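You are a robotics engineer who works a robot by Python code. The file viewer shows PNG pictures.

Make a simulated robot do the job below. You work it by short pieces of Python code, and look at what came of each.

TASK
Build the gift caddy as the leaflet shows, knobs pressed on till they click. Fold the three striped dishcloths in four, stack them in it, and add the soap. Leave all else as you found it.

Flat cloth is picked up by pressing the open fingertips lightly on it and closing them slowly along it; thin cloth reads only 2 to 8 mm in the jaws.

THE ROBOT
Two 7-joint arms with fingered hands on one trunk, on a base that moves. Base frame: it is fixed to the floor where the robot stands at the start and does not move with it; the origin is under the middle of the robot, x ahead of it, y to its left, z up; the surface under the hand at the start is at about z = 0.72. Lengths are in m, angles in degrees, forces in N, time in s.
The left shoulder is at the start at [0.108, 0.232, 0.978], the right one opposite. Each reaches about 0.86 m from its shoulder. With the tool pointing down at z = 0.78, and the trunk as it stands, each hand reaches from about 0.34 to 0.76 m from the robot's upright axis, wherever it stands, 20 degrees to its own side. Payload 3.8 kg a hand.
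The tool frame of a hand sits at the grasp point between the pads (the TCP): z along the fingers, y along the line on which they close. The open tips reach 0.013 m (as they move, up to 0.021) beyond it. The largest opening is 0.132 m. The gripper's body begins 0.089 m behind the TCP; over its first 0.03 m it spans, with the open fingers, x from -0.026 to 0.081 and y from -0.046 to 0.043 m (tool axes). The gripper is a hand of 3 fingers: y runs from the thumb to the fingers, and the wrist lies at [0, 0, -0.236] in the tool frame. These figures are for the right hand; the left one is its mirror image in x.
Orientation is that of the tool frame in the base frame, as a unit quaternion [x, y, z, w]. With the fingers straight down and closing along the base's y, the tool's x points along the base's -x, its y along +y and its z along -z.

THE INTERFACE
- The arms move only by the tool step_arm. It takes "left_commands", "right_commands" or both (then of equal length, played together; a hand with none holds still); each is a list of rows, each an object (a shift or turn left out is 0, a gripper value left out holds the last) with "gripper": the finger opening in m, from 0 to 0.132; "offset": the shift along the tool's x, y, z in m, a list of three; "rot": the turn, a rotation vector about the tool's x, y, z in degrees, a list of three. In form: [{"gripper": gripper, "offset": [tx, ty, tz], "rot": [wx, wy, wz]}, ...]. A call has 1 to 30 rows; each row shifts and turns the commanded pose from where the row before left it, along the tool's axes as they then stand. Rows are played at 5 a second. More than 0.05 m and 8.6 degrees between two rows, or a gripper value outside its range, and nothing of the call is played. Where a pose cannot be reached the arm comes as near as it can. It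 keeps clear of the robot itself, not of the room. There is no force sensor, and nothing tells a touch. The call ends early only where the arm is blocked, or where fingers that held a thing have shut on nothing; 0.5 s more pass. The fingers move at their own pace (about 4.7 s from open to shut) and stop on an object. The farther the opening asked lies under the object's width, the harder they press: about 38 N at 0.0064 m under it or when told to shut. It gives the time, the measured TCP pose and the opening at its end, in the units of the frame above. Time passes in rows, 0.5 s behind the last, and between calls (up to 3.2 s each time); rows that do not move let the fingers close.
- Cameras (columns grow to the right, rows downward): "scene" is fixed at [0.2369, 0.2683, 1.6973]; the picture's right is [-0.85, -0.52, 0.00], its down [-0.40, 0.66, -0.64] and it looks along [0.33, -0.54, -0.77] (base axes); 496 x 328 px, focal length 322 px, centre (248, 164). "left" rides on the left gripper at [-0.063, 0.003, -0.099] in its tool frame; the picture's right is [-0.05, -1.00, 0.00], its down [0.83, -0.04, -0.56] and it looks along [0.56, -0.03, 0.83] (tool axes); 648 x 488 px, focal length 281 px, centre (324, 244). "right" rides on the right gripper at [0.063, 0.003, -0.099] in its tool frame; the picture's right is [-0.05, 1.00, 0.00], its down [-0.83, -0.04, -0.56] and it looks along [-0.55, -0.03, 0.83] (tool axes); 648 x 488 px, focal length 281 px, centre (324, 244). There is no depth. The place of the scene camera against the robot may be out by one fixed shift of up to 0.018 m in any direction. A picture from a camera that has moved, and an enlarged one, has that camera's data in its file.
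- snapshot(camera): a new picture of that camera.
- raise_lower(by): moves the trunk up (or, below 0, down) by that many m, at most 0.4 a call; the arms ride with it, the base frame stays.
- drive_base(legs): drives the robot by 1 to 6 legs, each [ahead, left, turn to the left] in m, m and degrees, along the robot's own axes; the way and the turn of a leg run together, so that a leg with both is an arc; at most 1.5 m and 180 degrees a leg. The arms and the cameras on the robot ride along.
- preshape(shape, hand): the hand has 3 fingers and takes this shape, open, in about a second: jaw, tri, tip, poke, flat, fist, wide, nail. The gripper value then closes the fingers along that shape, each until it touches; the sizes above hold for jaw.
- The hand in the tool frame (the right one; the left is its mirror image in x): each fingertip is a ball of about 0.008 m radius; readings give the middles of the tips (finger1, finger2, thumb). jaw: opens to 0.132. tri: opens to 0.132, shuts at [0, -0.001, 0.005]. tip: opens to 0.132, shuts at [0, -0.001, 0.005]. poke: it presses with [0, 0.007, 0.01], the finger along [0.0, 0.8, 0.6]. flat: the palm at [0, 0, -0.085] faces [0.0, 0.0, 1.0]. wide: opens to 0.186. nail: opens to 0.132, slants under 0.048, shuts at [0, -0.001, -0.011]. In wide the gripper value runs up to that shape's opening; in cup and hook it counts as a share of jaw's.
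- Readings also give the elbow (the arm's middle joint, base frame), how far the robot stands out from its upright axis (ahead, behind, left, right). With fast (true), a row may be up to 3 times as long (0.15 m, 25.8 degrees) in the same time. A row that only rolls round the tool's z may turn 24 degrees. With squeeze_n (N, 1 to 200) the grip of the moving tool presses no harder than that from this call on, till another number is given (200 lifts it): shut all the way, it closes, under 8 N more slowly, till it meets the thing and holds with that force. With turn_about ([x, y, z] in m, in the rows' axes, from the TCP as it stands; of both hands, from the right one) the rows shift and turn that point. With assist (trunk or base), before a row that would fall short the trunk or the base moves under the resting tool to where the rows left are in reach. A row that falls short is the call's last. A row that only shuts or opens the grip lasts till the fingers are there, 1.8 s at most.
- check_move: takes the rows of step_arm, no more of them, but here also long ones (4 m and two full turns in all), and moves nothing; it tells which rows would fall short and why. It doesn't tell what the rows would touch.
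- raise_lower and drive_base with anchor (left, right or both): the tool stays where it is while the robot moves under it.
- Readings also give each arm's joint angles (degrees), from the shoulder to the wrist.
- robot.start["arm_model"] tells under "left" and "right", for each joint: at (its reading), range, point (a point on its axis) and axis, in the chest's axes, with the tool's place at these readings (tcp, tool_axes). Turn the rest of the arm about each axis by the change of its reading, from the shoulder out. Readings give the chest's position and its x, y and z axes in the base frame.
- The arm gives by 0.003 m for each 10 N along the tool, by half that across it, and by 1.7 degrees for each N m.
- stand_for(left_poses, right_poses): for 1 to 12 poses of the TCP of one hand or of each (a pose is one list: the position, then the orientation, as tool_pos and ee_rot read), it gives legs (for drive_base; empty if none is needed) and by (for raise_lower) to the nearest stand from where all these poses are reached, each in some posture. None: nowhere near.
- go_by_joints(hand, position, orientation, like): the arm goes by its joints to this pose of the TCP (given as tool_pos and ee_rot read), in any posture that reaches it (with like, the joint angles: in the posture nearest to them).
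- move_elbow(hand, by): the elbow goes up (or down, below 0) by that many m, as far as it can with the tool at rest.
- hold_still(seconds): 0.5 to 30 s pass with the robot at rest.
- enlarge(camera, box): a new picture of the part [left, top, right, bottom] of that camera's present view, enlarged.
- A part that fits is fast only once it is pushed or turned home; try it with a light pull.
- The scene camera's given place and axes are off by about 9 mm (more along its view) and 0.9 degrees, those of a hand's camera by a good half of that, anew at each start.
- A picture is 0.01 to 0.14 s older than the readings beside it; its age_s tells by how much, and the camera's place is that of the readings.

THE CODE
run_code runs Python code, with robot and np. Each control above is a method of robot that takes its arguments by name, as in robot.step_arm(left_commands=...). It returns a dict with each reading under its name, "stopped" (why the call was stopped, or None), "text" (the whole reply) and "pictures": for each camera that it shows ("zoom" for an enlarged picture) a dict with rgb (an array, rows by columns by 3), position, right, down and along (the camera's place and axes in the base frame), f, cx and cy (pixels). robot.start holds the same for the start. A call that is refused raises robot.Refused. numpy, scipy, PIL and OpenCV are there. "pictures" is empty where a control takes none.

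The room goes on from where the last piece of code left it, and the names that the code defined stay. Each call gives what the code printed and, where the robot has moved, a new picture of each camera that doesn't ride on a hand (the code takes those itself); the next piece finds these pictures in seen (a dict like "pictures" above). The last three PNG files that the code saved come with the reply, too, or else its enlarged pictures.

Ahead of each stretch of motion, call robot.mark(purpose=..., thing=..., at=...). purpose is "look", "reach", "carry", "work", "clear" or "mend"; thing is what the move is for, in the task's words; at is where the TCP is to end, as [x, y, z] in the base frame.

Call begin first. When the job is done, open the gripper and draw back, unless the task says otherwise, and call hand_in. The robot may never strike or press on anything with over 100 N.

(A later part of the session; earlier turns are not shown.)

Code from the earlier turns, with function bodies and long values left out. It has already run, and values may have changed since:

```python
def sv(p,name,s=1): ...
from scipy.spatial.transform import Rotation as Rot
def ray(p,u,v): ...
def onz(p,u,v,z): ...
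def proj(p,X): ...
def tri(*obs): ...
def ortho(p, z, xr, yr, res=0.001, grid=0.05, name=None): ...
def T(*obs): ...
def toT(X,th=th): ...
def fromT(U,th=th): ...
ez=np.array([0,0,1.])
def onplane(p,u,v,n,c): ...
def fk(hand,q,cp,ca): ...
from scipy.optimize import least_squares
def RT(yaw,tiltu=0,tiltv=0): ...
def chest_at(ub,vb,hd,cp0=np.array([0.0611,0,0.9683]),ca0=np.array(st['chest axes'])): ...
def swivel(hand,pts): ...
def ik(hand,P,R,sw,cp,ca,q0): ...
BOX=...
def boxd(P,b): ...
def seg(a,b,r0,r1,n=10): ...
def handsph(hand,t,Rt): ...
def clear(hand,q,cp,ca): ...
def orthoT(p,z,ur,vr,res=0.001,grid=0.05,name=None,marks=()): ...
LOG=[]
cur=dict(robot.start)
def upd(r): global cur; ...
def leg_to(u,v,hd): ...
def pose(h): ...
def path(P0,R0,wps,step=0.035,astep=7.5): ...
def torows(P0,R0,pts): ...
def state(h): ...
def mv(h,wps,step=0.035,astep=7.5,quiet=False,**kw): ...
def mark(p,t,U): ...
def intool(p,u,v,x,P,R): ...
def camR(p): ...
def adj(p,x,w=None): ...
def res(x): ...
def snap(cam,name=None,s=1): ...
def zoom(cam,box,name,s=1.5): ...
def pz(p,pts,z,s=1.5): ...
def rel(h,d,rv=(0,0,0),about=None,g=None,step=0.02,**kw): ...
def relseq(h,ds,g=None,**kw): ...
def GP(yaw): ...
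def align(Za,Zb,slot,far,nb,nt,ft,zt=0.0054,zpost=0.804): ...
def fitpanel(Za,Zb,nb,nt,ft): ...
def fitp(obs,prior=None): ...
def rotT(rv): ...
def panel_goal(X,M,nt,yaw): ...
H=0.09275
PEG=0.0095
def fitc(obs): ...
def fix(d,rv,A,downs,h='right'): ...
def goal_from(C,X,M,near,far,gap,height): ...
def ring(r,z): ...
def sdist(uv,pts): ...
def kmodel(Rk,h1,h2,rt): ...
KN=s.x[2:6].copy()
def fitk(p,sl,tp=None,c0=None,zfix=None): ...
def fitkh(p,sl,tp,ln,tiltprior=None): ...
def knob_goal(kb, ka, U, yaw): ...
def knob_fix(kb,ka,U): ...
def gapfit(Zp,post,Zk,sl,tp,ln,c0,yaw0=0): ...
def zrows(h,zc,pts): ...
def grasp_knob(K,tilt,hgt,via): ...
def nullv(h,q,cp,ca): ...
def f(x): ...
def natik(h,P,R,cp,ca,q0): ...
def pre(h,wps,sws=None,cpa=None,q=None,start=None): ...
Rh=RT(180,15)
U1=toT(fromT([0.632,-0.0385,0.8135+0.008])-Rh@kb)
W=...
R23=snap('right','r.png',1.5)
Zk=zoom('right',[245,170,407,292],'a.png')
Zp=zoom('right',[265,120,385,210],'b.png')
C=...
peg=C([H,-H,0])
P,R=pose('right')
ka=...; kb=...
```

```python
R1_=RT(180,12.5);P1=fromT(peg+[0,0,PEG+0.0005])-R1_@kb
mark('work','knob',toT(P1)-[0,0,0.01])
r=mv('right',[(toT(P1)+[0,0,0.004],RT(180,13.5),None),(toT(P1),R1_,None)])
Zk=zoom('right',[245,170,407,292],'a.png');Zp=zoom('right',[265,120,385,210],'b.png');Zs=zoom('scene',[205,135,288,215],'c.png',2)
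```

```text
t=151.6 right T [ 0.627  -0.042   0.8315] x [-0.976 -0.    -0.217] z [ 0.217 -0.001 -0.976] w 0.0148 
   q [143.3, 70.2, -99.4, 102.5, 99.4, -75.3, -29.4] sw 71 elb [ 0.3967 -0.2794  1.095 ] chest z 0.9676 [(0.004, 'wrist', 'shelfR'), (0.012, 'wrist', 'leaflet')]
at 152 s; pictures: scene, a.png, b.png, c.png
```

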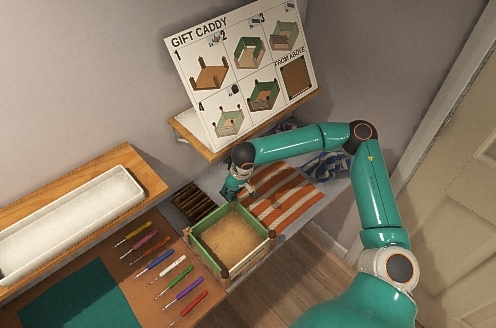

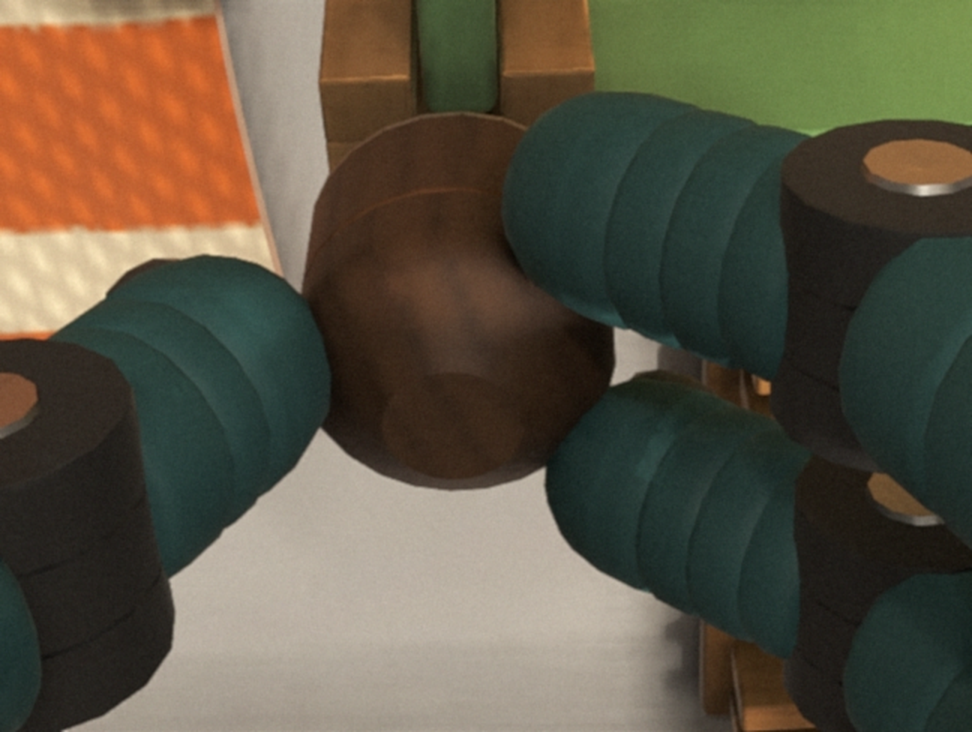

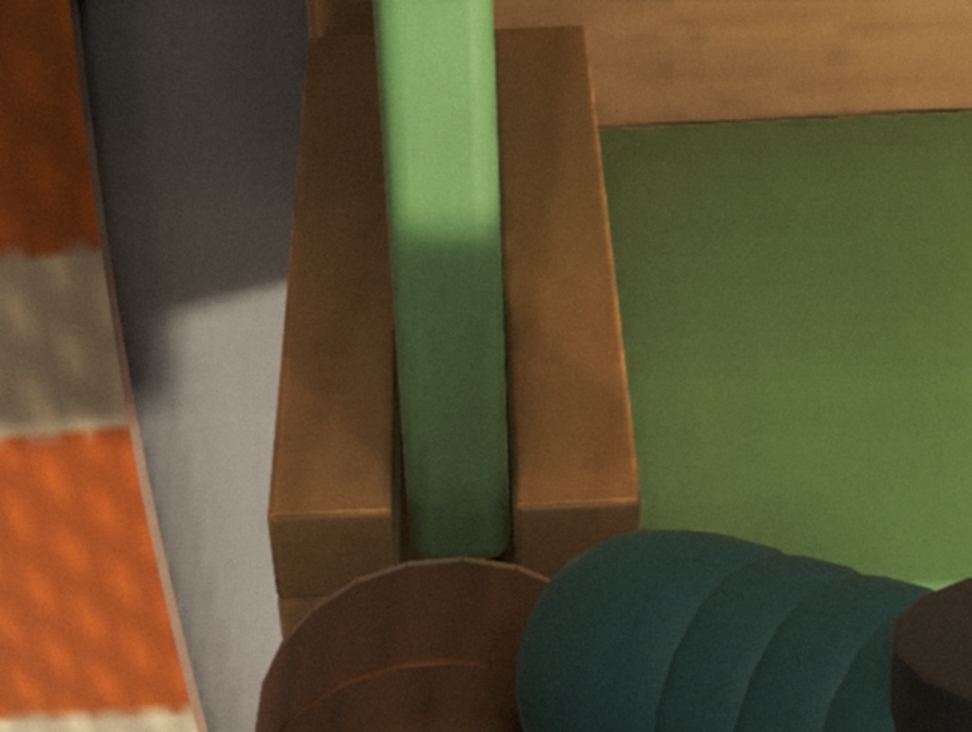

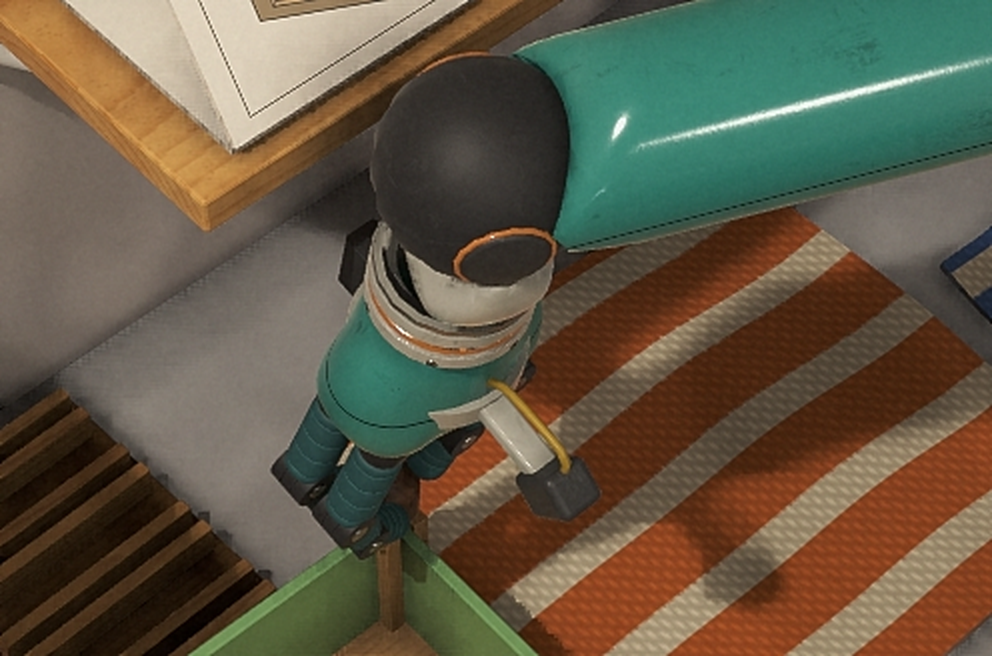

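```python
def fitpost(Zp,obs,c0):
    f=lambda x:np.r_[np.concatenate([(proj(Zp,fromT(x[:3]+Rot.from_euler('z',x[3]).as_matrix()@np.array(m)))*1.5-uv) for uv,m in obs]),x[3]/0.005]
    s=least_squares(f,np.r_[c0,0],x_scale=0.01);print('post',s.x.round(4),'rms %.1f'%np.sqrt(np.mean(s.fun**2)));return s.x[:3]
peg=fitpost(Zp,[((269,519),[-.011,-.011,0]),((391,513),[-.011,-.0037,0]),((519,507),[-.011,.0037,0]),((639,502),[-.011,.011,0]),((279,599),[-.0051,-.011,0]),((309,38),[-.011,-.011,-.0665]),((583,26),[-.011,.011,-.0665])],peg)
P,R=pose('right')
kb,ka=fitkh(Zk,[(450,113),(395,124),(345,156),(315,202),(303,280),(335,442),(390,478),(455,490),(520,478),(600,392),(614,345),(510,121)],[(383,424),(408,386),(453,373),(501,386),(524,420)],[(345,222),(395,197),(455,188)],ka)
```

```text
post [ 0.6288 -0.0401  0.8048 -0.0074] rms 1.8
bottom in tool [0.0024 0.0012 0.0195] axis [-0.128 -0.01  -0.992] rms 1.7 world [ 0.6289 -0.0408  0.8119] [-0.09  -0.008  0.996]
at 152 s; pictures: none, as the robot has not moved
```

```python
P,R=pose('right');R1_=RT(180,13.2);T2=P+fromT([0.001,0.0004,0])
pts=[(np.r_[T2[:2],z],R1_,g) for z,g in((0.8285,None),(0.8255,None),(0.823,None),(0.821,0.008),(0.818,0.008),(0.815,0.008),(0.8125,0.008),(0.8125,0.008))]
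r=upd(robot.step_arm(right_commands=torows(P,R,pts),squeeze_n=60));state('right');print(cur['right_fingertips'])
Zk=zoom('right',[245,170,407,292],'a.png');Zp=zoom('right',[265,120,385,210],'b.png');Zs=zoom('scene',[215,175,257,215],'c.png',2)
```

```text
t=153.5 right T [ 0.6276 -0.0415  0.8226] x [-0.972  0.003 -0.233] z [ 0.233  0.009 -0.972] w 0.0151 
   q [141.9, 70.6, -99.3, 103.6, 97.7, -73.5, -28.4] sw 71 elb [ 0.3974 -0.2822  1.0902] chest z 0.9678 [(0.008, 'wrist', 'shelfR'), (0.018, 'fore', 'shelfR')]
[[0.0122, 0.0112, 0.0049], [-0.0118, 0.0149, 0.0051], [-0.0002, -0.0128, 0.0021]]
at 154 s; pictures: scene, a.png, b.png, c.png
```

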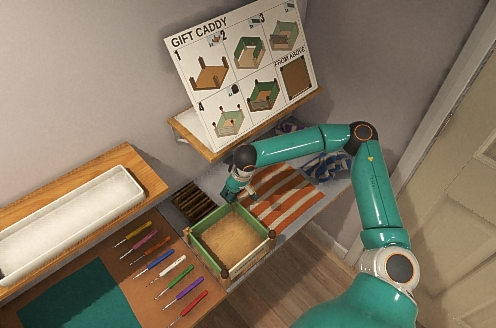

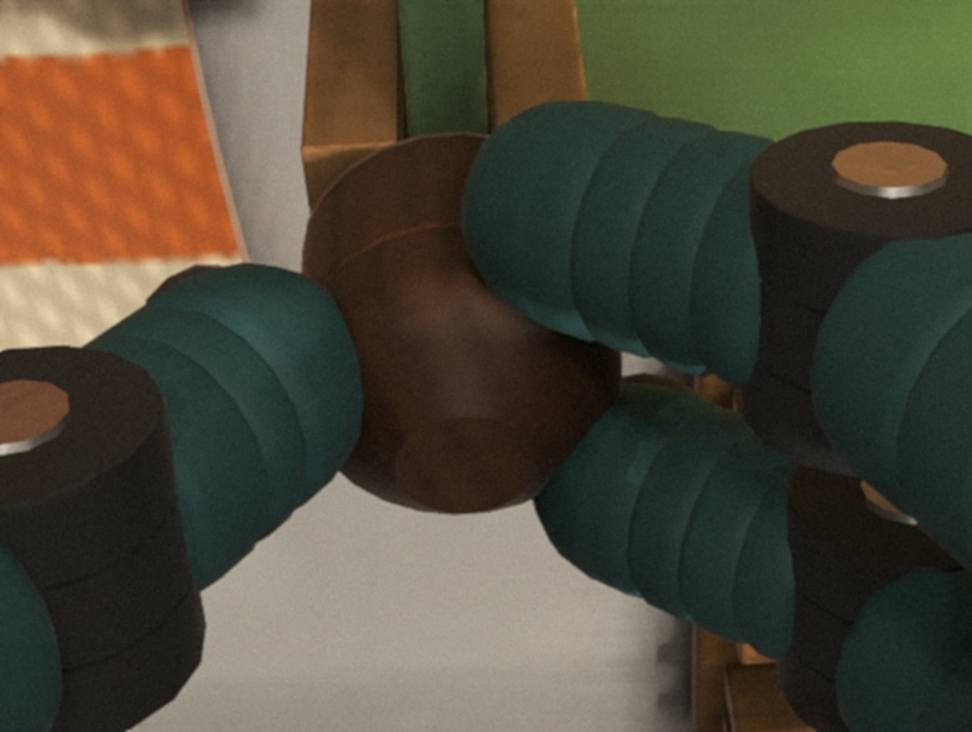

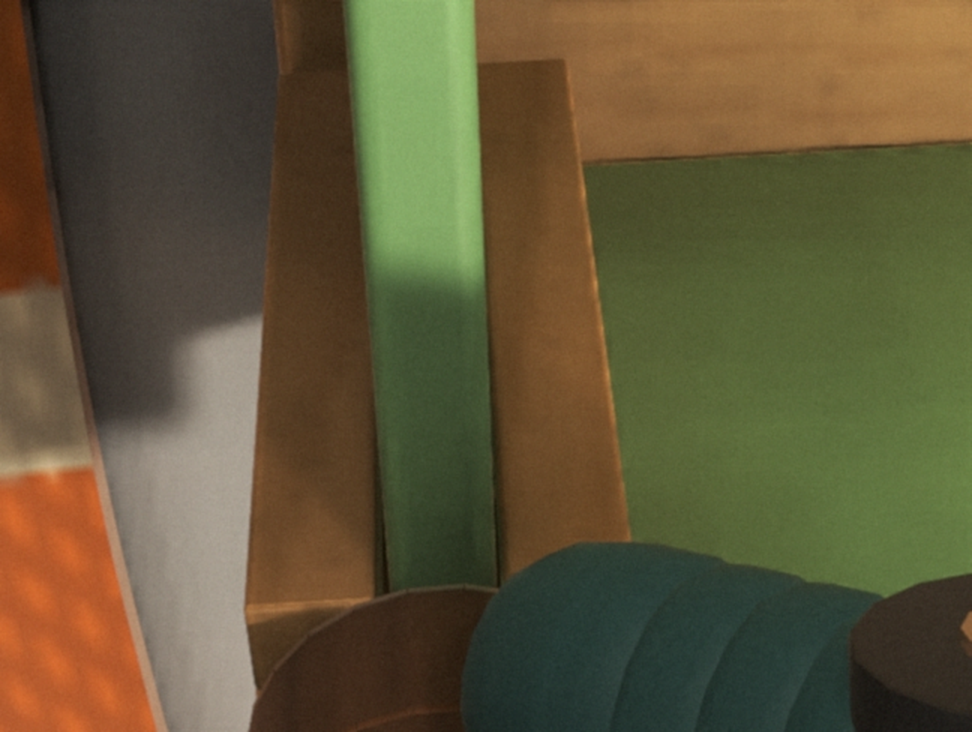

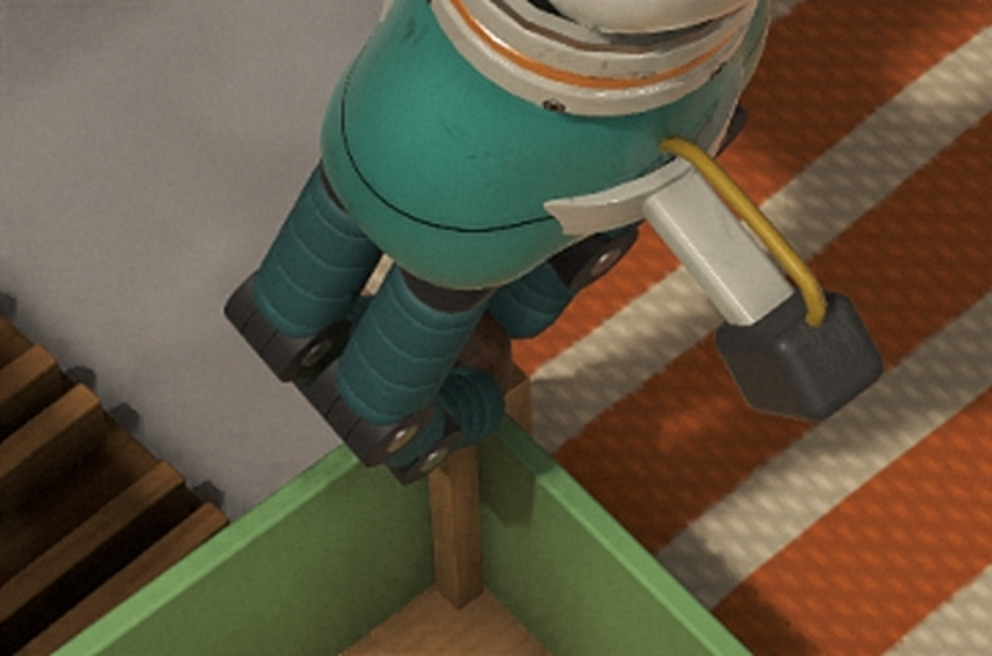

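```python
r=upd(robot.step_arm(right_commands=zrows('right',0.8125,[(None,0.8100,None),(None,0.8100,None)])));state('right')
r=upd(robot.step_arm(right_commands=zrows('right',0.8100,[(None,0.816,None),(None,0.8215,None)])));state('right')
Zk0=zoom('right',[245,170,407,292],'a.png')
r=upd(robot.step_arm(right_commands=zrows('right',0.8215,[(None,0.8215,0.012),(None,0.8245,0.012),(None,0.8275,0.012)]),squeeze_n=5));state('right');print(cur['right_fingertips'])
Zk=zoom('right',[245,170,407,292],'b.png');Zs=zoom('scene',[215,175,257,215],'c.png',2)
```

```text
t=154.0 right T [ 0.6275 -0.0413  0.8224] x [-0.972  0.004 -0.235] z [ 0.235  0.013 -0.972] w 0.0154 
   q [141.8, 70.7, -99.2, 103.7, 97.6, -73.3, -28.4] sw 71 elb [ 0.3965 -0.2824  1.0901] chest z 0.9678 [(0.008, 'wrist', 'shelfR'), (0.018, 'fore', 'shelfR')]
t=154.7 right T [ 0.6275 -0.0415  0.8229] x [-0.974  0.003 -0.228] z [ 0.228  0.008 -0.974] w 0.0151 
   q [141.9, 70.6, -99.0, 103.5, 98.0, -74.1, -28.5] sw 71 elb [ 0.3974 -0.2814  1.0899] chest z 0.9673 [(0.006, 'wrist', 'shelfR'), (0.016, 'fore', 'shelfR')]
t=155.8 right T [ 0.6274 -0.0417  0.8275] x [-0.974  0.    -0.226] z [ 0.226  0.002 -0.974] w 0.0123 
   q [142.3, 70.4, -98.7, 103.3, 98.2, -74.9, -28.7] sw 71 elb [ 0.3974 -0.2815  1.0919] chest z 0.9674 [(0.006, 'wrist', 'shelfR'), (0.015, 'wrist', 'leaflet')]
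[[0.0118, 0.0111, 0.0048], [-0.012, 0.0137, 0.0048], [-0.0002, -0.0135, 0.003]]
at 156 s; pictures: scene, a.png, b.png, c.png
```

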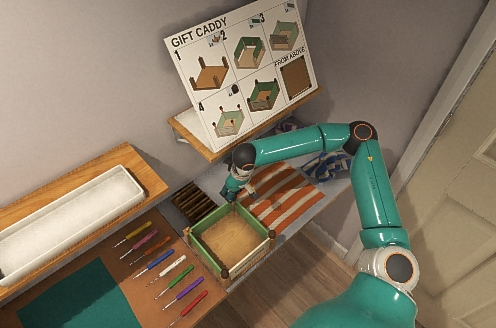

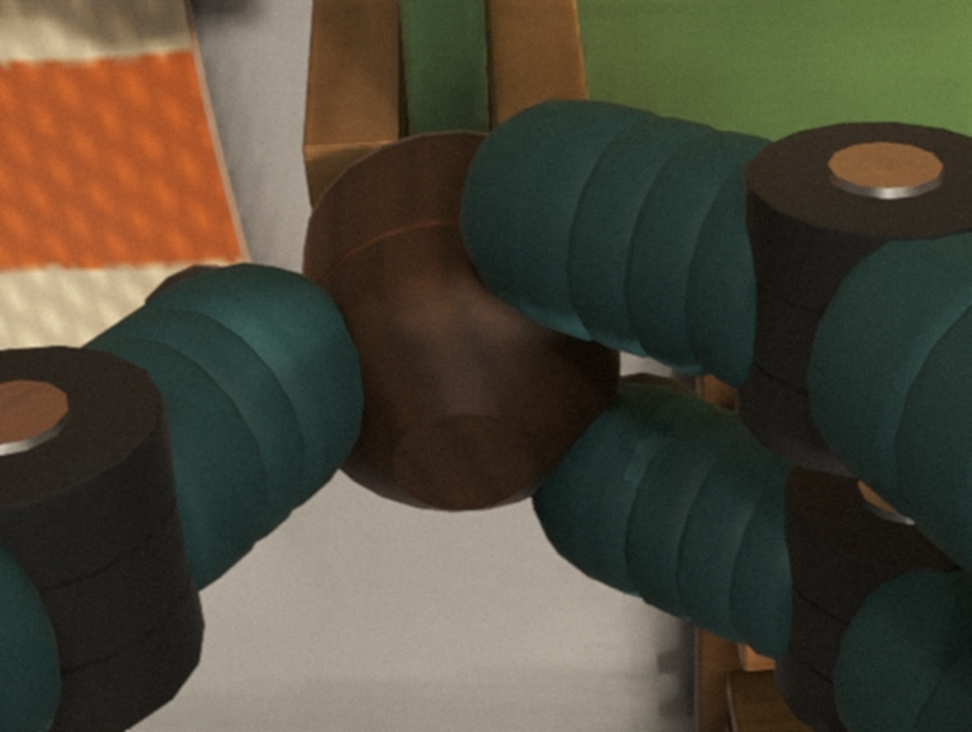

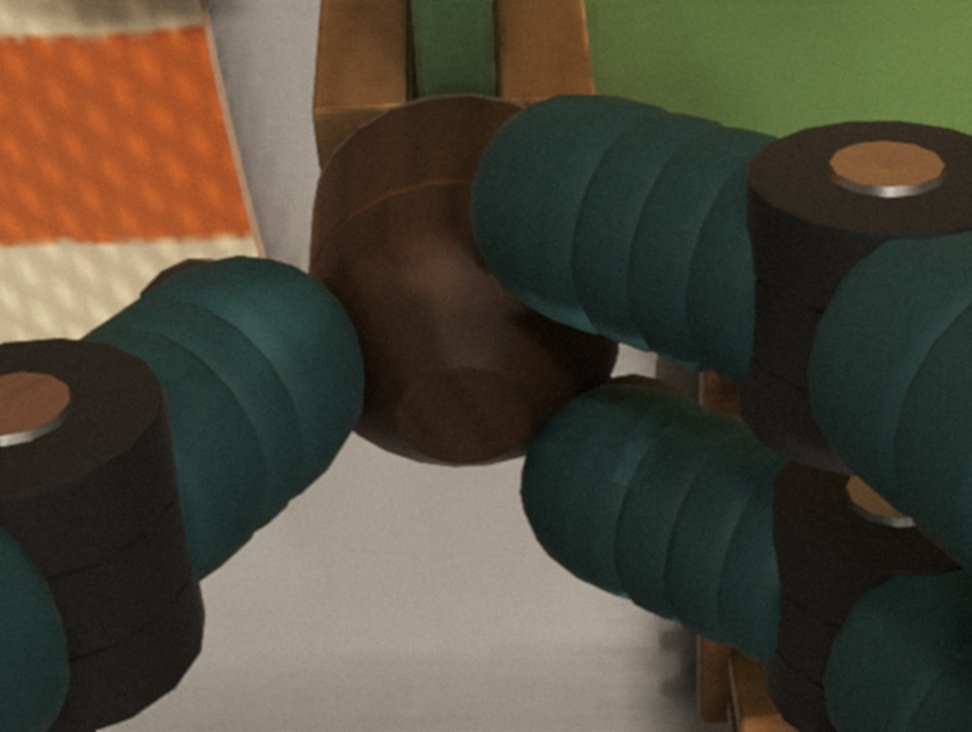

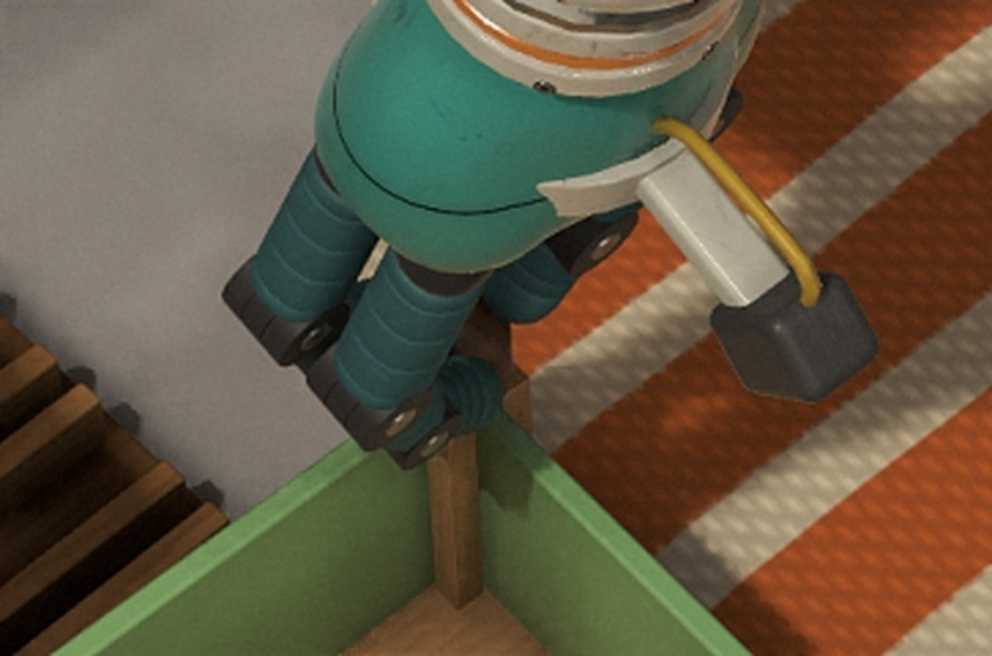

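```python
print(state('right'))
print(H,PEG,KN)
print(BOX)
```

```text
t=155.8 right T [ 0.6274 -0.0417  0.8275] x [-0.974  0.    -0.226] z [ 0.226  0.002 -0.974] w 0.0123 
   q [142.3, 70.4, -98.7, 103.3, 98.2, -74.9, -28.7] sw 71 elb [ 0.3974 -0.2815  1.0919] chest z 0.9674 [(0.006, 'wrist', 'shelfR'), (0.015, 'wrist', 'leaflet')]
None
0.09275 0.0095 [0.01189866 0.01464477 0.02289955 0.00477471]
{'shelfR': ([0.622, -0.43, 1.04], [0.84, 0.036, 1.058]), 'shelfL': ([0.622, 0.162, 1.04], [0.84, 0.9, 1.058]), 'leaflet': ([0.63, -0.41, 1.05], [0.84, 0.014, 1.4]), 'tray': ([0.64, 0.195, 1.05], [0.8, 0.6, 1.11]), 'wall': ([0.831, -2, 0], [1.0, 2, 2.5]), 'wallR': ([-1, -0.8, 0], [1, -0.555, 2.5]), 'frame': ([0.24, -0.6, 0], [0.335, -0.535, 2.1]), 'table': ([0.426, -0.56, 0.69], [0.84, 1.0, 0.72])}
at 156 s; pictures: none, as the robot has not moved
```

```python
W1=[((0.612,-0.043,0.848),RT(180,17),0.036,0.015)]
W2=[((0.595,-0.10,0.845),RT(180,21),0.04),((0.615,-0.17,0.805),RT(180,25),0.045),((0.665,-0.215,0.778),RT(180,25),0.045),((0.735,-0.228,0.762),RT(180,22),0.045)]
pre('right',W1+W2)
pre('right',W1+W2+[((0.767,-0.23,0.749),RT(180,17)),((0.791,-0.23,0.741),RT(180,13))])
s=zoom('scene',[215,110,370,215],'a.png')
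```

```text
sw 64 ikerr 0.00 [(('fore', 'shelfR'), (0.017, [0.735, -0.228, 0.762])), (('wrist', 'shelfR'), (0.018, [0.7, -0.222, 0.77]))] end q [ 134.   79. -111.   82.   99.  -54.  -60.]
sw 78 ikerr 0.00 [(('wrist', 'shelfR'), (0.018, [0.7, -0.222, 0.77])), (('fore', 'shelfR'), (0.023, [0.735, -0.228, 0.762]))] end q [117.  80. -84.  82.  88. -64. -59.]
Traceback (most recent call last):
  File "code117", line 4, in <module>
    pre('right',W1+W2+[((0.767,-0.23,0.749),RT(180,17)),((0.791,-0.23,0.741),RT(180,13))])
    ~~~^^^^^^^^^^^^^^^^^^^^^^^^^^^^^^^^^^^^^^^^^^^^^^^^^^^^^^^^^^^^^^^^^^^^^^^^^^^^^^^^^^^
  File "code107", line 6, in pre
    for P,R,g in path(P0,R0,[(fromT(w[0]),)+tuple(w[1:3]) for w in wps],0.04,15):
                 ~~~~^^^^^^^^^^^^^^^^^^^^^^^^^^^^^^^^^^^^^^^^^^^^^^^^^^^^^^^^^^^
  File "code17", line 7, in path
    P1,R1,g=np.array(w[0],float),w[1],w[2];s=w[3] if len(w)>3 else step
                                      ~^^^
IndexError: tuple index out of range
at 156 s; pictures: none, as the robot has not moved
```

```python
pre('right',W1+W2+[((0.767,-0.23,0.749),RT(180,17),None),((0.791,-0.23,0.741),RT(180,13),None)])
mark('clear','knob',(0.595,-0.10,0.845))
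r=upd(robot.step_arm(right_commands=[{'gripper':0.036}],squeeze_n=20));state('right')
mv('right',W1+W2[:1])
mark('reach','knob',(0.791,-0.23,0.741))
mv('right',W2[1:])
p=snap('right','a.png',1.5)
s=zoom('scene',[130,90,290,200],'b.png')
```

```text
sw 64 ikerr 0.00 [(('fore', 'shelfR'), (0.014, [0.767, -0.23, 0.749])), (('wrist', 'shelfR'), (0.018, [0.7, -0.222, 0.77]))] end q [ 125.   60. -103.   44.  112.  -67.  -81.]
sw 78 ikerr 0.00 [(('wrist', 'shelfR'), (0.018, [0.7, -0.222, 0.77])), (('fore', 'shelfR'), (0.023, [0.735, -0.228, 0.762]))] end q [119.  60. -86.  44.  98. -73. -79.]
t=157.1 right T [ 0.6275 -0.0416  0.8284] x [-0.974  0.002 -0.227] z [ 0.227  0.002 -0.974] w 0.0356 
   q [142.4, 70.4, -98.7, 103.2, 98.2, -74.9, -28.7] sw 71 elb [ 0.3968 -0.2805  1.0921] chest z 0.9674 [(0.006, 'wrist', 'shelfR'), (0.015, 'wrist', 'leaflet')]
t=158.5 right T [ 0.5955 -0.0995  0.8445] x [-0.933 -0.002 -0.36 ] z [ 0.36  -0.004 -0.933] w 0.0398 
   q [144.5, 85.4, -99.2, 118.8, 89.8, -73.3, -26.0] sw 75 elb [ 0.3375 -0.3412  1.092 ] chest z 0.9689 [(0.057, 'wrist', 'shelfR'), (0.069, 'wrist', 'leaflet')]
t=160.9 right T [ 0.7352 -0.2284  0.7623] x [-0.927 -0.002 -0.376] z [ 0.376  0.004 -0.927] w 0.0454 
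   q [130.2, 79.4, -104.7, 81.4, 96.5, -55.8, -59.9] sw 67 elb [ 0.3726 -0.3293  1.047 ] chest z 0.9688 [(0.018, 'fore', 'shelfR'), (0.021, 'wrist', 'shelfR')]
at 161 s; pictures: scene, a.png, b.png
```

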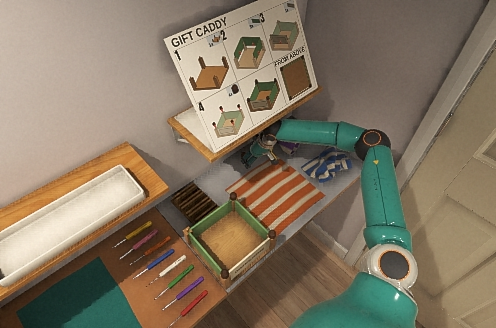

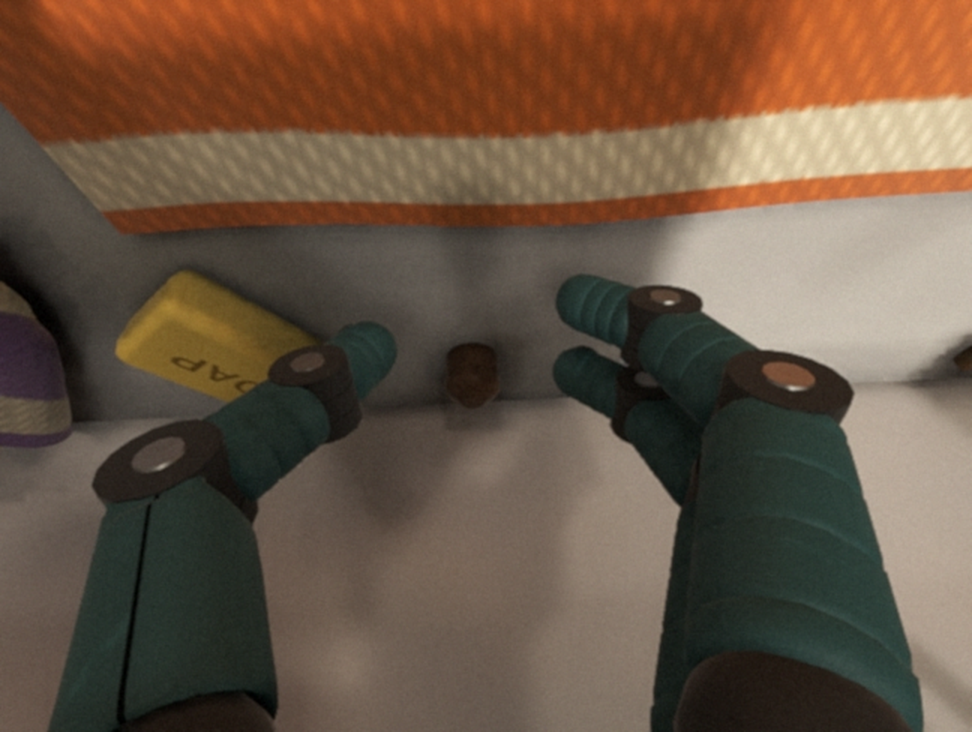

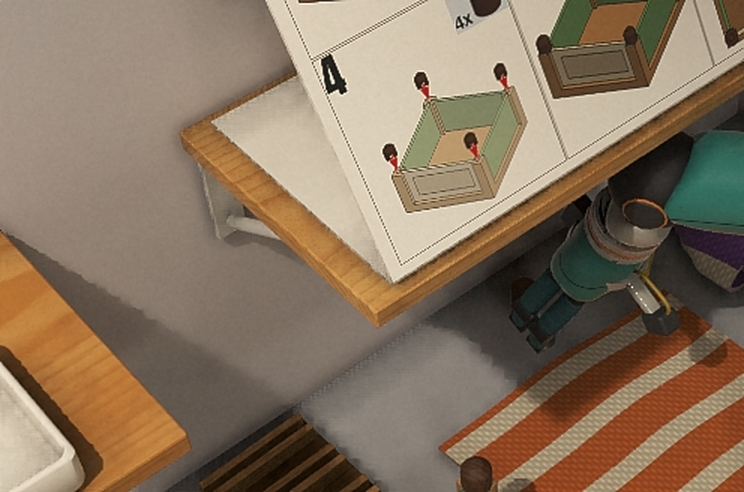

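```python
Zk=zoom('right',[265,210,365,285],'a.png')
Zs=zoom('right',[60,160,240,295],'b.png')
print(Zk['rgb'].shape,Zs['rgb'].shape)
```

```text
(488, 648, 3) (488, 648, 3)
at 161 s; pictures: a.png, b.png
```

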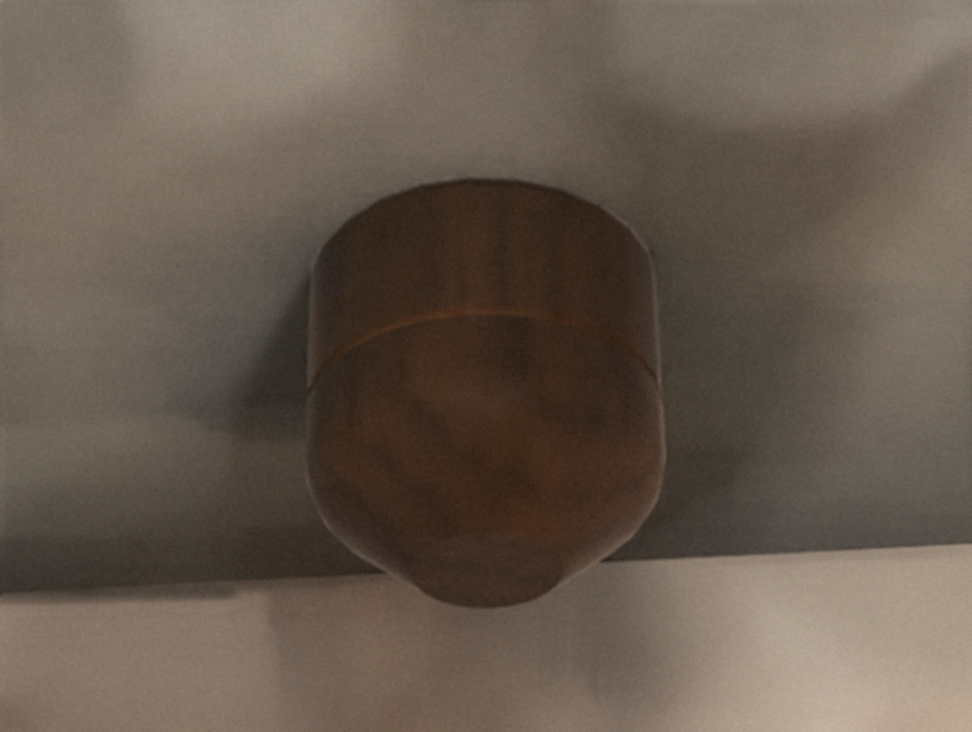

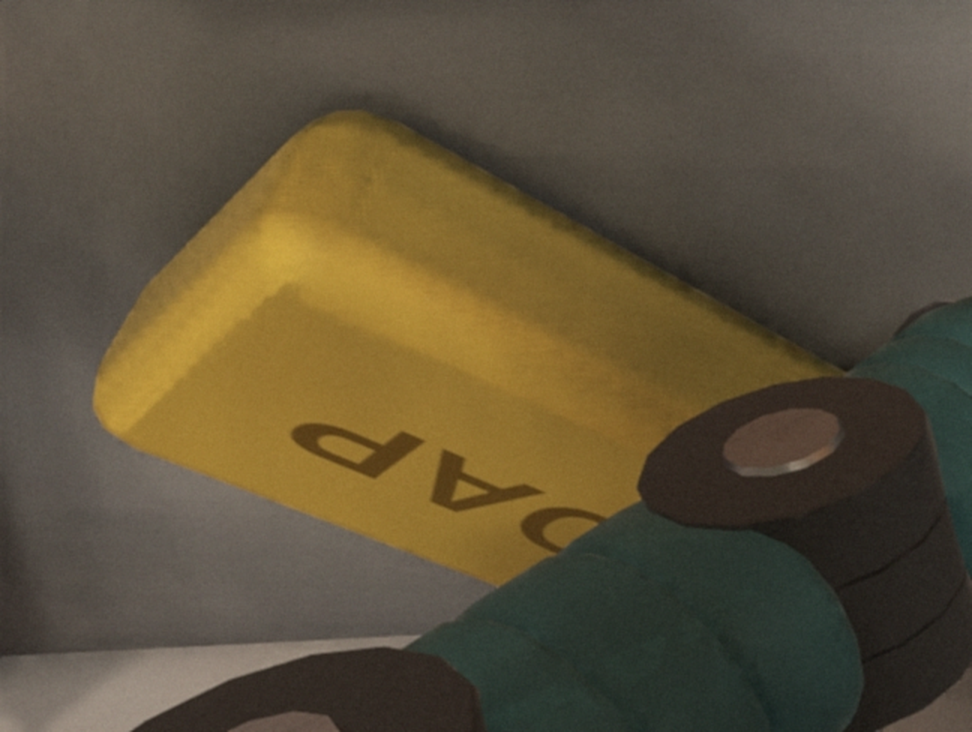

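```python
K2=fitk(Zk,[(485,179),(400,192),(335,230),(312,270),(308,380),(306,450),(322,520),(370,567),(570,192),(635,230),(655,270),(662,380),(666,450),(655,503),(610,555),(485,608)],[(412,575),(430,597),(485,608),(540,597),(561,572),(485,535)],[0.791,-0.23,0.7246],0.7246)
print('soap top',pz(Zs,[(290,285),(130,440),(500,585),(650,455)],0.7495),'bottom',pz(Zs,[(360,110),(850,372)],0.728))
print('wall',pz(Zk,[(0,593),(970,545)],0.7245))
print(cur['right_fingertips'])
```

```text
knob [ 0.7903 -0.2333  0.724 ] rms 2.4
soap top [[ 0.7275  -0.31815]
 [ 0.74716 -0.34643]
 [ 0.776   -0.32753]
 [ 0.75349 -0.30054]] bottom [[ 0.72805 -0.3208 ]
 [ 0.76903 -0.29087]]
wall [[ 0.82904 -0.27527]
 [ 0.82856 -0.19689]]
[[0.0126, 0.031, 0.005], [-0.0122, 0.03, 0.0048], [0.0004, -0.0315, 0.0046]]
at 161 s; pictures: none, as the robot has not moved
```

```python
K=np.array([K2[0],K2[1],0.7246]);R=RT(180,13);c=fromT([K[0],K[1],K[2]+0.0118]);U=toT(c-R@np.array([0,0.0015,0.005]));print(U)
mark('reach','knob',U)
W=[((U[0]-0.025,U[1]+0.002,0.752),RT(180,17),0.036,0.02),(U+[-0.004,0.001,0.005],RT(180,14),0.034,0.015),(U,R,0.032),(U,R,0.024),(U,R,0.016)]
mv('right',W,squeeze_n=20);print(cur['right_fingertips'])
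p=snap('right','a.png',1.5)
Zk=zoom('right',[245,170,407,292],'b.png')
```

```text
[ 0.7892 -0.2348  0.7413]
t=163.8 right T [ 0.7888 -0.2346  0.7424] x [-0.975  0.001 -0.221] z [ 0.221 -0.005 -0.975] w 0.0171 
   q [123.6, 60.1, -99.3, 44.1, 108.7, -68.8, -80.7] sw 67 elb [ 0.4396 -0.2514  1.0071] chest z 0.9688 [(0.017, 'fore', 'shelfR'), (0.028, 'fore', 'leaflet')]
[[0.0116, 0.0105, 0.003], [-0.0123, 0.0156, 0.0052], [0.0007, -0.0142, 0.0024]]
at 164 s; pictures: scene, a.png, b.png
```

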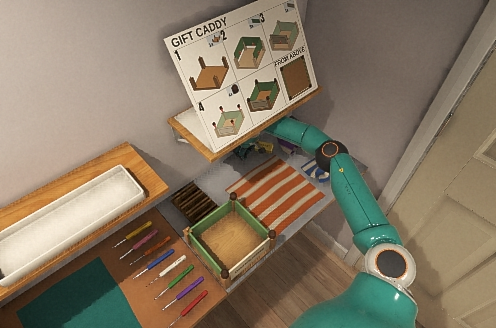

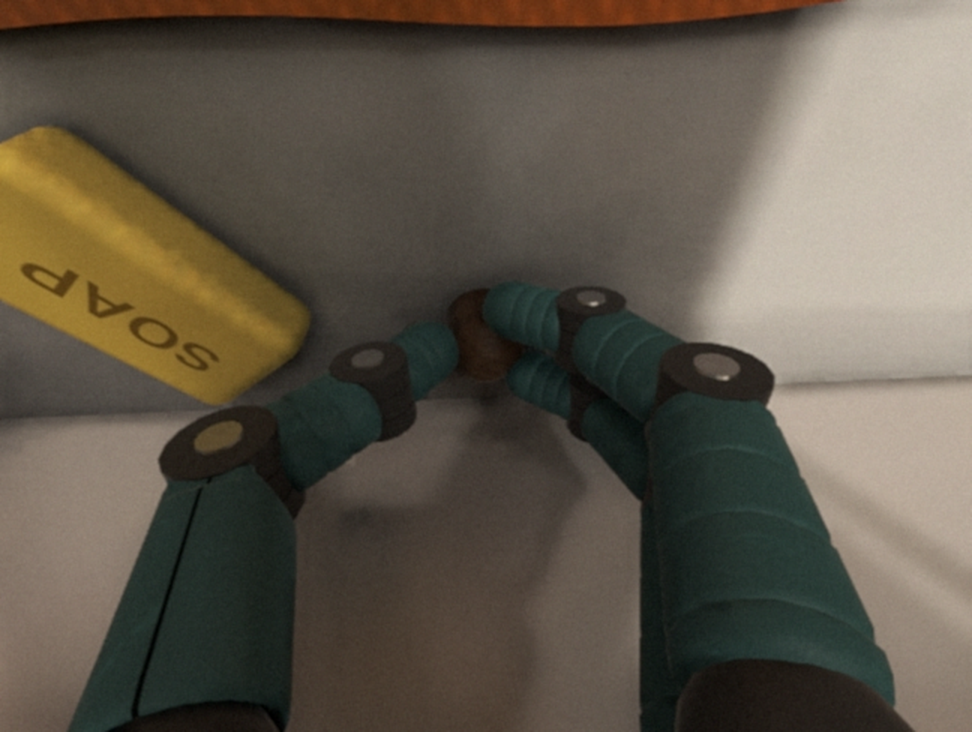

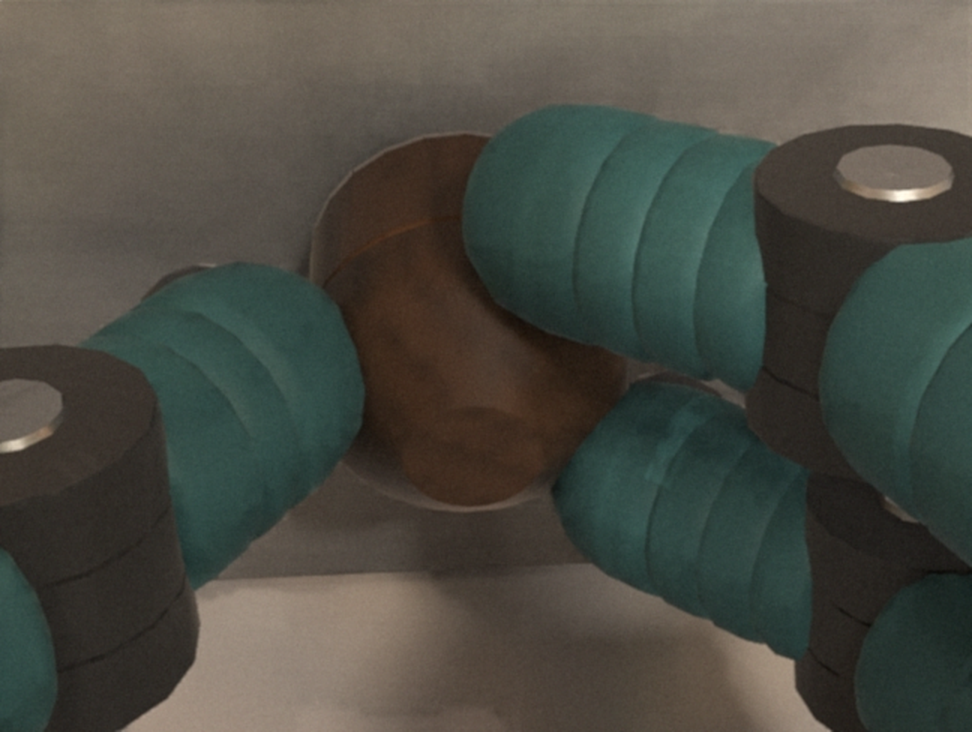

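```python
print(type(LOG),len(LOG))
for r in LOG[-16:]:
    try: print(round(r['time'],1) if 'time' in r else '',toT(np.array(r['right_tool_pos'])).round(4),r['right_fingertips'])
    except Exception as e: print(list(r.keys()) if isinstance(r,dict) else r);break
kb,ka=fitkh(Zk,[(310,260),(322,205),(360,165),(420,138),(480,133),(345,463),(400,497),(470,511),(540,497),(625,370)],[(402,460),(425,492),(475,506),(525,490),(545,455),(520,420),(475,407),(425,425)],[(330,275),(380,240),(450,217)],RT(180,13).T@ez)
```

```text
<class 'list'> 87
137.3 [0.4471 0.146  0.8188] [[0.0107, 0.0101, 0.0035], [-0.0118, 0.0158, 0.0054], [-0.0004, -0.014, 0.0027]]
138.1 [0.447  0.146  0.8198] [[0.0107, 0.0101, 0.0035], [-0.0118, 0.0158, 0.0054], [-0.0004, -0.014, 0.0027]]
139.2 [0.4476 0.1467 0.8251] [[0.0123, 0.011, 0.0035], [-0.0117, 0.0173, 0.0063], [0.0003, -0.0139, 0.0027]]
140.6 [0.4477 0.1465 0.8256] [[0.011, 0.0248, 0.0056], [-0.013, 0.0256, 0.0052], [0.0, -0.027, 0.0038]]
144.3 [ 0.735  -0.1434  0.7612] [[0.011, 0.0248, 0.0056], [-0.013, 0.0256, 0.0052], [0.0, -0.027, 0.0038]]
147.6 [ 0.782  -0.1473  0.7414] [[0.0116, 0.0118, 0.0032], [-0.0123, 0.0154, 0.0037], [-0.0003, -0.0149, 0.003]]
150.7 [ 0.6305 -0.0393  0.84  ] [[0.012, 0.0138, 0.0048], [-0.0111, 0.0152, 0.0052], [-0.0002, -0.0169, 0.0042]]
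151.6 [ 0.627  -0.042   0.8315] [[0.0118, 0.0135, 0.0049], [-0.0111, 0.0152, 0.0052], [0.0002, -0.0164, 0.0049]]
153.5 [ 0.6276 -0.0415  0.8226] [[0.0122, 0.0112, 0.0049], [-0.0118, 0.0149, 0.0051], [-0.0002, -0.0128, 0.0021]]
154.0 [ 0.6275 -0.0413  0.8224] [[0.0115, 0.0097, 0.0041], [-0.0121, 0.0139, 0.0048], [0.0004, -0.0145, 0.0017]]
154.7 [ 0.6275 -0.0415  0.8229] [[0.0122, 0.0108, 0.0039], [-0.012, 0.0152, 0.0051], [0.0012, -0.0127, 0.0024]]
155.8 [ 0.6274 -0.0417  0.8275] [[0.0118, 0.0111, 0.0048], [-0.012, 0.0137, 0.0048], [-0.0002, -0.0135, 0.003]]
157.1 [ 0.6275 -0.0416  0.8284] [[0.0119, 0.026, 0.0056], [-0.0123, 0.026, 0.0056], [-0.0005, -0.0268, 0.0043]]
158.5 [ 0.5955 -0.0995  0.8445] [[0.0123, 0.0286, 0.0052], [-0.0117, 0.0281, 0.0045], [0.0, -0.0289, 0.004]]
160.9 [ 0.7352 -0.2284  0.7623] [[0.0126, 0.031, 0.005], [-0.0122, 0.03, 0.0048], [0.0004, -0.0315, 0.0046]]
163.8 [ 0.7888 -0.2346  0.7424] [[0.0116, 0.0105, 0.003], [-0.0123, 0.0156, 0.0052], [0.0007, -0.0142, 0.0024]]
bottom in tool [0.002  0.0015 0.0182] axis [-0.196  0.037 -0.98 ] rms 2.2 world [ 0.7908 -0.2332  0.7242] [-0.025  0.041  0.999]
at 164 s; pictures: none, as the robot has not moved
```

```python
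W=[((0.779,-0.233,0.752),RT(180,17),None,0.015),((0.72,-0.222,0.759),RT(180,21),None),((0.65,-0.19,0.78),RT(180,24),None),((0.60,-0.125,0.84),RT(180,21),None),((0.59,-0.05,0.868),RT(180,18),None),((0.60,0.07,0.868),RT(180,16),None),((0.622,0.138,0.852),RT(180,14),None),((0.629,0.1445,0.84),RT(180,13),None,0.012)]
pre('right',W)
pre('right',W[-2:],start=(fromT(W[-3][0]),W[-3][1]),sws=(60,75,90))
P0,R0=pose('right');rows=torows(P0,R0,path(P0,R0,[(fromT(w[0]),)+tuple(w[1:]) for w in W],0.035,7.5));print(len(rows));print(robot.check_move(right_commands=rows)['text'])
```

```text
sw 60 ikerr 0.00 [(('wrist', 'shelfL'), (0.004, [0.629, 0.144, 0.84])), (('fore', 'shelfR'), (0.008, [0.779, -0.233, 0.752]))] end q [ 149.   41. -102.   85.  106.  -73.  -18.]
sw 74 ikerr 0.00 [(('wrist', 'shelfL'), (0.004, [0.629, 0.144, 0.84])), (('fore', 'shelfR'), (0.017, [0.779, -0.233, 0.752]))] end q [140.  41. -87.  85.  96. -83. -16.]
sw 60 ikerr 0.00 [(('wrist', 'shelfL'), (0.004, [0.629, 0.144, 0.84])), (('fore', 'shelfL'), (0.019, [0.629, 0.144, 0.84]))] end q [ 150.   40. -102.   85.  107.  -73.  -18.]
sw 75 ikerr 0.00 [(('wrist', 'shelfL'), (0.004, [0.629, 0.144, 0.84])), (('fore', 'shelfL'), (0.019, [0.629, 0.144, 0.84]))] end q [139.  41. -87.  85.  96. -84. -16.]
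sw 90 ikerr 0.00 [(('wrist', 'shelfL'), (0.004, [0.629, 0.144, 0.84])), (('fore', 'shelfL'), (0.019, [0.629, 0.144, 0.84]))] end q [129.  39. -71.  85.  85. -94. -16.]
21
every row is in reach
right fingertips at the last pose, as now bent (base frame): [[0.637, -0.023, 0.833], [0.661, -0.025, 0.837], [0.641, -0.05, 0.837]]
at 164 s; pictures: scene
```

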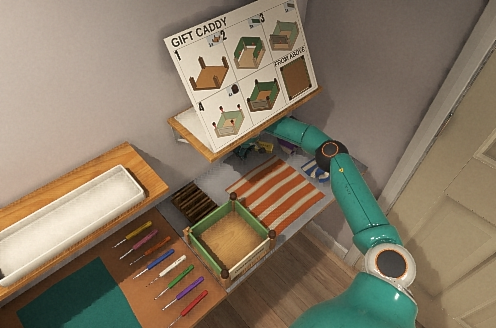

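```python
state('right')
Yw=lambda a,R: Rot.from_euler('z',a,degrees=True).as_matrix()@R
W=[((0.779,-0.233,0.751),RT(180,17),None,0.015),((0.72,-0.222,0.757),RT(180,21),None),((0.65,-0.19,0.778),RT(180,24),None),((0.60,-0.125,0.84),RT(180,21),None),((0.59,-0.05,0.868),Yw(8,RT(180,18)),None),((0.60,0.07,0.868),Yw(18,RT(180,15)),None),((0.622,0.138,0.852),Yw(25,RT(180,13)),None),((0.630,0.144,0.84),Yw(25,RT(180,13)),None,0.012)]
pre('right',W)
pre('right',W[-2:],start=(fromT(W[-3][0]),W[-3][1]),sws=(60,75,90))
P0,R0=pose('right');rows=torows(P0,R0,path(P0,R0,[(fromT(w[0]),)+tuple(w[1:]) for w in W],0.035,7.5));print(len(rows));print(robot.check_move(right_commands=rows)['text'])
```

```text
t=163.8 right T [ 0.7888 -0.2346  0.7424] x [-0.975  0.001 -0.221] z [ 0.221 -0.005 -0.975] w 0.0171 
   q [123.6, 60.1, -99.3, 44.1, 108.7, -68.8, -80.7] sw 67 elb [ 0.4396 -0.2514  1.0071] chest z 0.9688 [(0.017, 'fore', 'shelfR'), (0.028, 'fore', 'leaflet')]
sw 60 ikerr 0.00 [(('fore', 'shelfR'), (0.009, [0.779, -0.233, 0.751])), (('wrist', 'shelfL'), (0.011, [0.63, 0.144, 0.84]))] end q [ 149.   44. -103.   87.  109.  -68.  -46.]
sw 74 ikerr 0.00 [(('wrist', 'shelfL'), (0.011, [0.63, 0.144, 0.84])), (('fore', 'shelfR'), (0.018, [0.779, -0.233, 0.751]))] end q [139.  45. -88.  87.  99. -78. -43.]
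sw 60 ikerr 0.00 [(('wrist', 'shelfL'), (0.011, [0.63, 0.144, 0.84])), (('fore', 'shelfL'), (0.026, [0.63, 0.144, 0.84]))] end q [ 150.   44. -104.   87.  110.  -68.  -46.]
sw 75 ikerr 0.00 [(('wrist', 'shelfL'), (0.011, [0.63, 0.144, 0.84])), (('fore', 'shelfL'), (0.026, [0.63, 0.144, 0.84]))] end q [139.  45. -87.  87.  99. -78. -43.]
sw 90 ikerr 0.00 [(('wrist', 'shelfL'), (0.011, [0.63, 0.144, 0.84])), (('fore', 'shelfL'), (0.026, [0.63, 0.144, 0.84]))] end q [128.  43. -71.  87.  88. -89. -42.]
21
every row is in reach
right fingertips at the last pose, as now bent (base frame): [[0.633, -0.028, 0.834], [0.656, -0.02, 0.837], [0.648, -0.051, 0.837]]
at 164 s; pictures: scene
```

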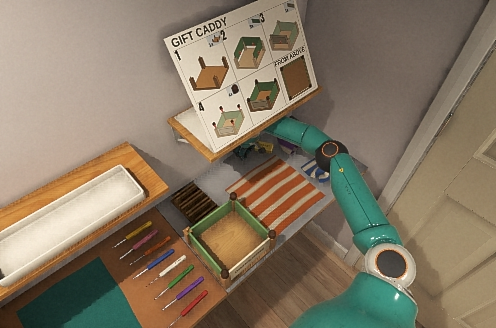

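```python
W=[((0.779,-0.233,0.751),RT(180,17),None,0.015),((0.72,-0.222,0.757),RT(180,21),None),((0.65,-0.19,0.778),RT(180,24),None),((0.60,-0.125,0.84),RT(180,21),None),((0.59,-0.05,0.868),Yw(10,RT(180,18)),None),((0.60,0.07,0.868),Yw(25,RT(180,15)),None),((0.622,0.138,0.852),Yw(35,RT(180,13)),None),((0.630,0.144,0.84),Yw(35,RT(180,13)),None,0.012)]
pre('right',W[-2:],start=(fromT(W[-3][0]),W[-3][1]),sws=(60,75))
mark('carry','knob',(0.631,0.146,0.822))
mv('right',W);print(cur['right_fingertips'])
p=snap('right','a.png',1.5)
Zk=zoom('right',[245,170,407,292],'b.png')
Zp=zoom('right',[265,120,385,210],'c.png')
```

```text
sw 60 ikerr 0.00 [(('wrist', 'shelfL'), (0.014, [0.63, 0.144, 0.84])), (('fore', 'shelfL'), (0.029, [0.63, 0.144, 0.84]))] end q [ 150.   45. -104.   87.  112.  -66.  -57.]
sw 75 ikerr 0.00 [(('wrist', 'shelfL'), (0.014, [0.63, 0.144, 0.84])), (('fore', 'shelfL'), (0.029, [0.63, 0.144, 0.84]))] end q [139.  46. -87.  87. 101. -77. -54.]
t=168.4 right T [0.6308 0.1445 0.8386] x [-0.798 -0.558 -0.228] z [ 0.185  0.133 -0.974] w 0.0148 
   q [142.8, 45.7, -93.8, 86.8, 104.6, -72.1, -55.0] sw 69 elb [ 0.4517 -0.153   1.0929] chest z 0.9686 [(0.015, 'wrist', 'shelfL'), (0.029, 'fore', 'shelfL')]
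[[0.0122, 0.0154, 0.005], [-0.0122, 0.0168, 0.005], [0.0006, -0.0174, 0.0035]]
at 168 s; pictures: scene, a.png, b.png, c.png
```

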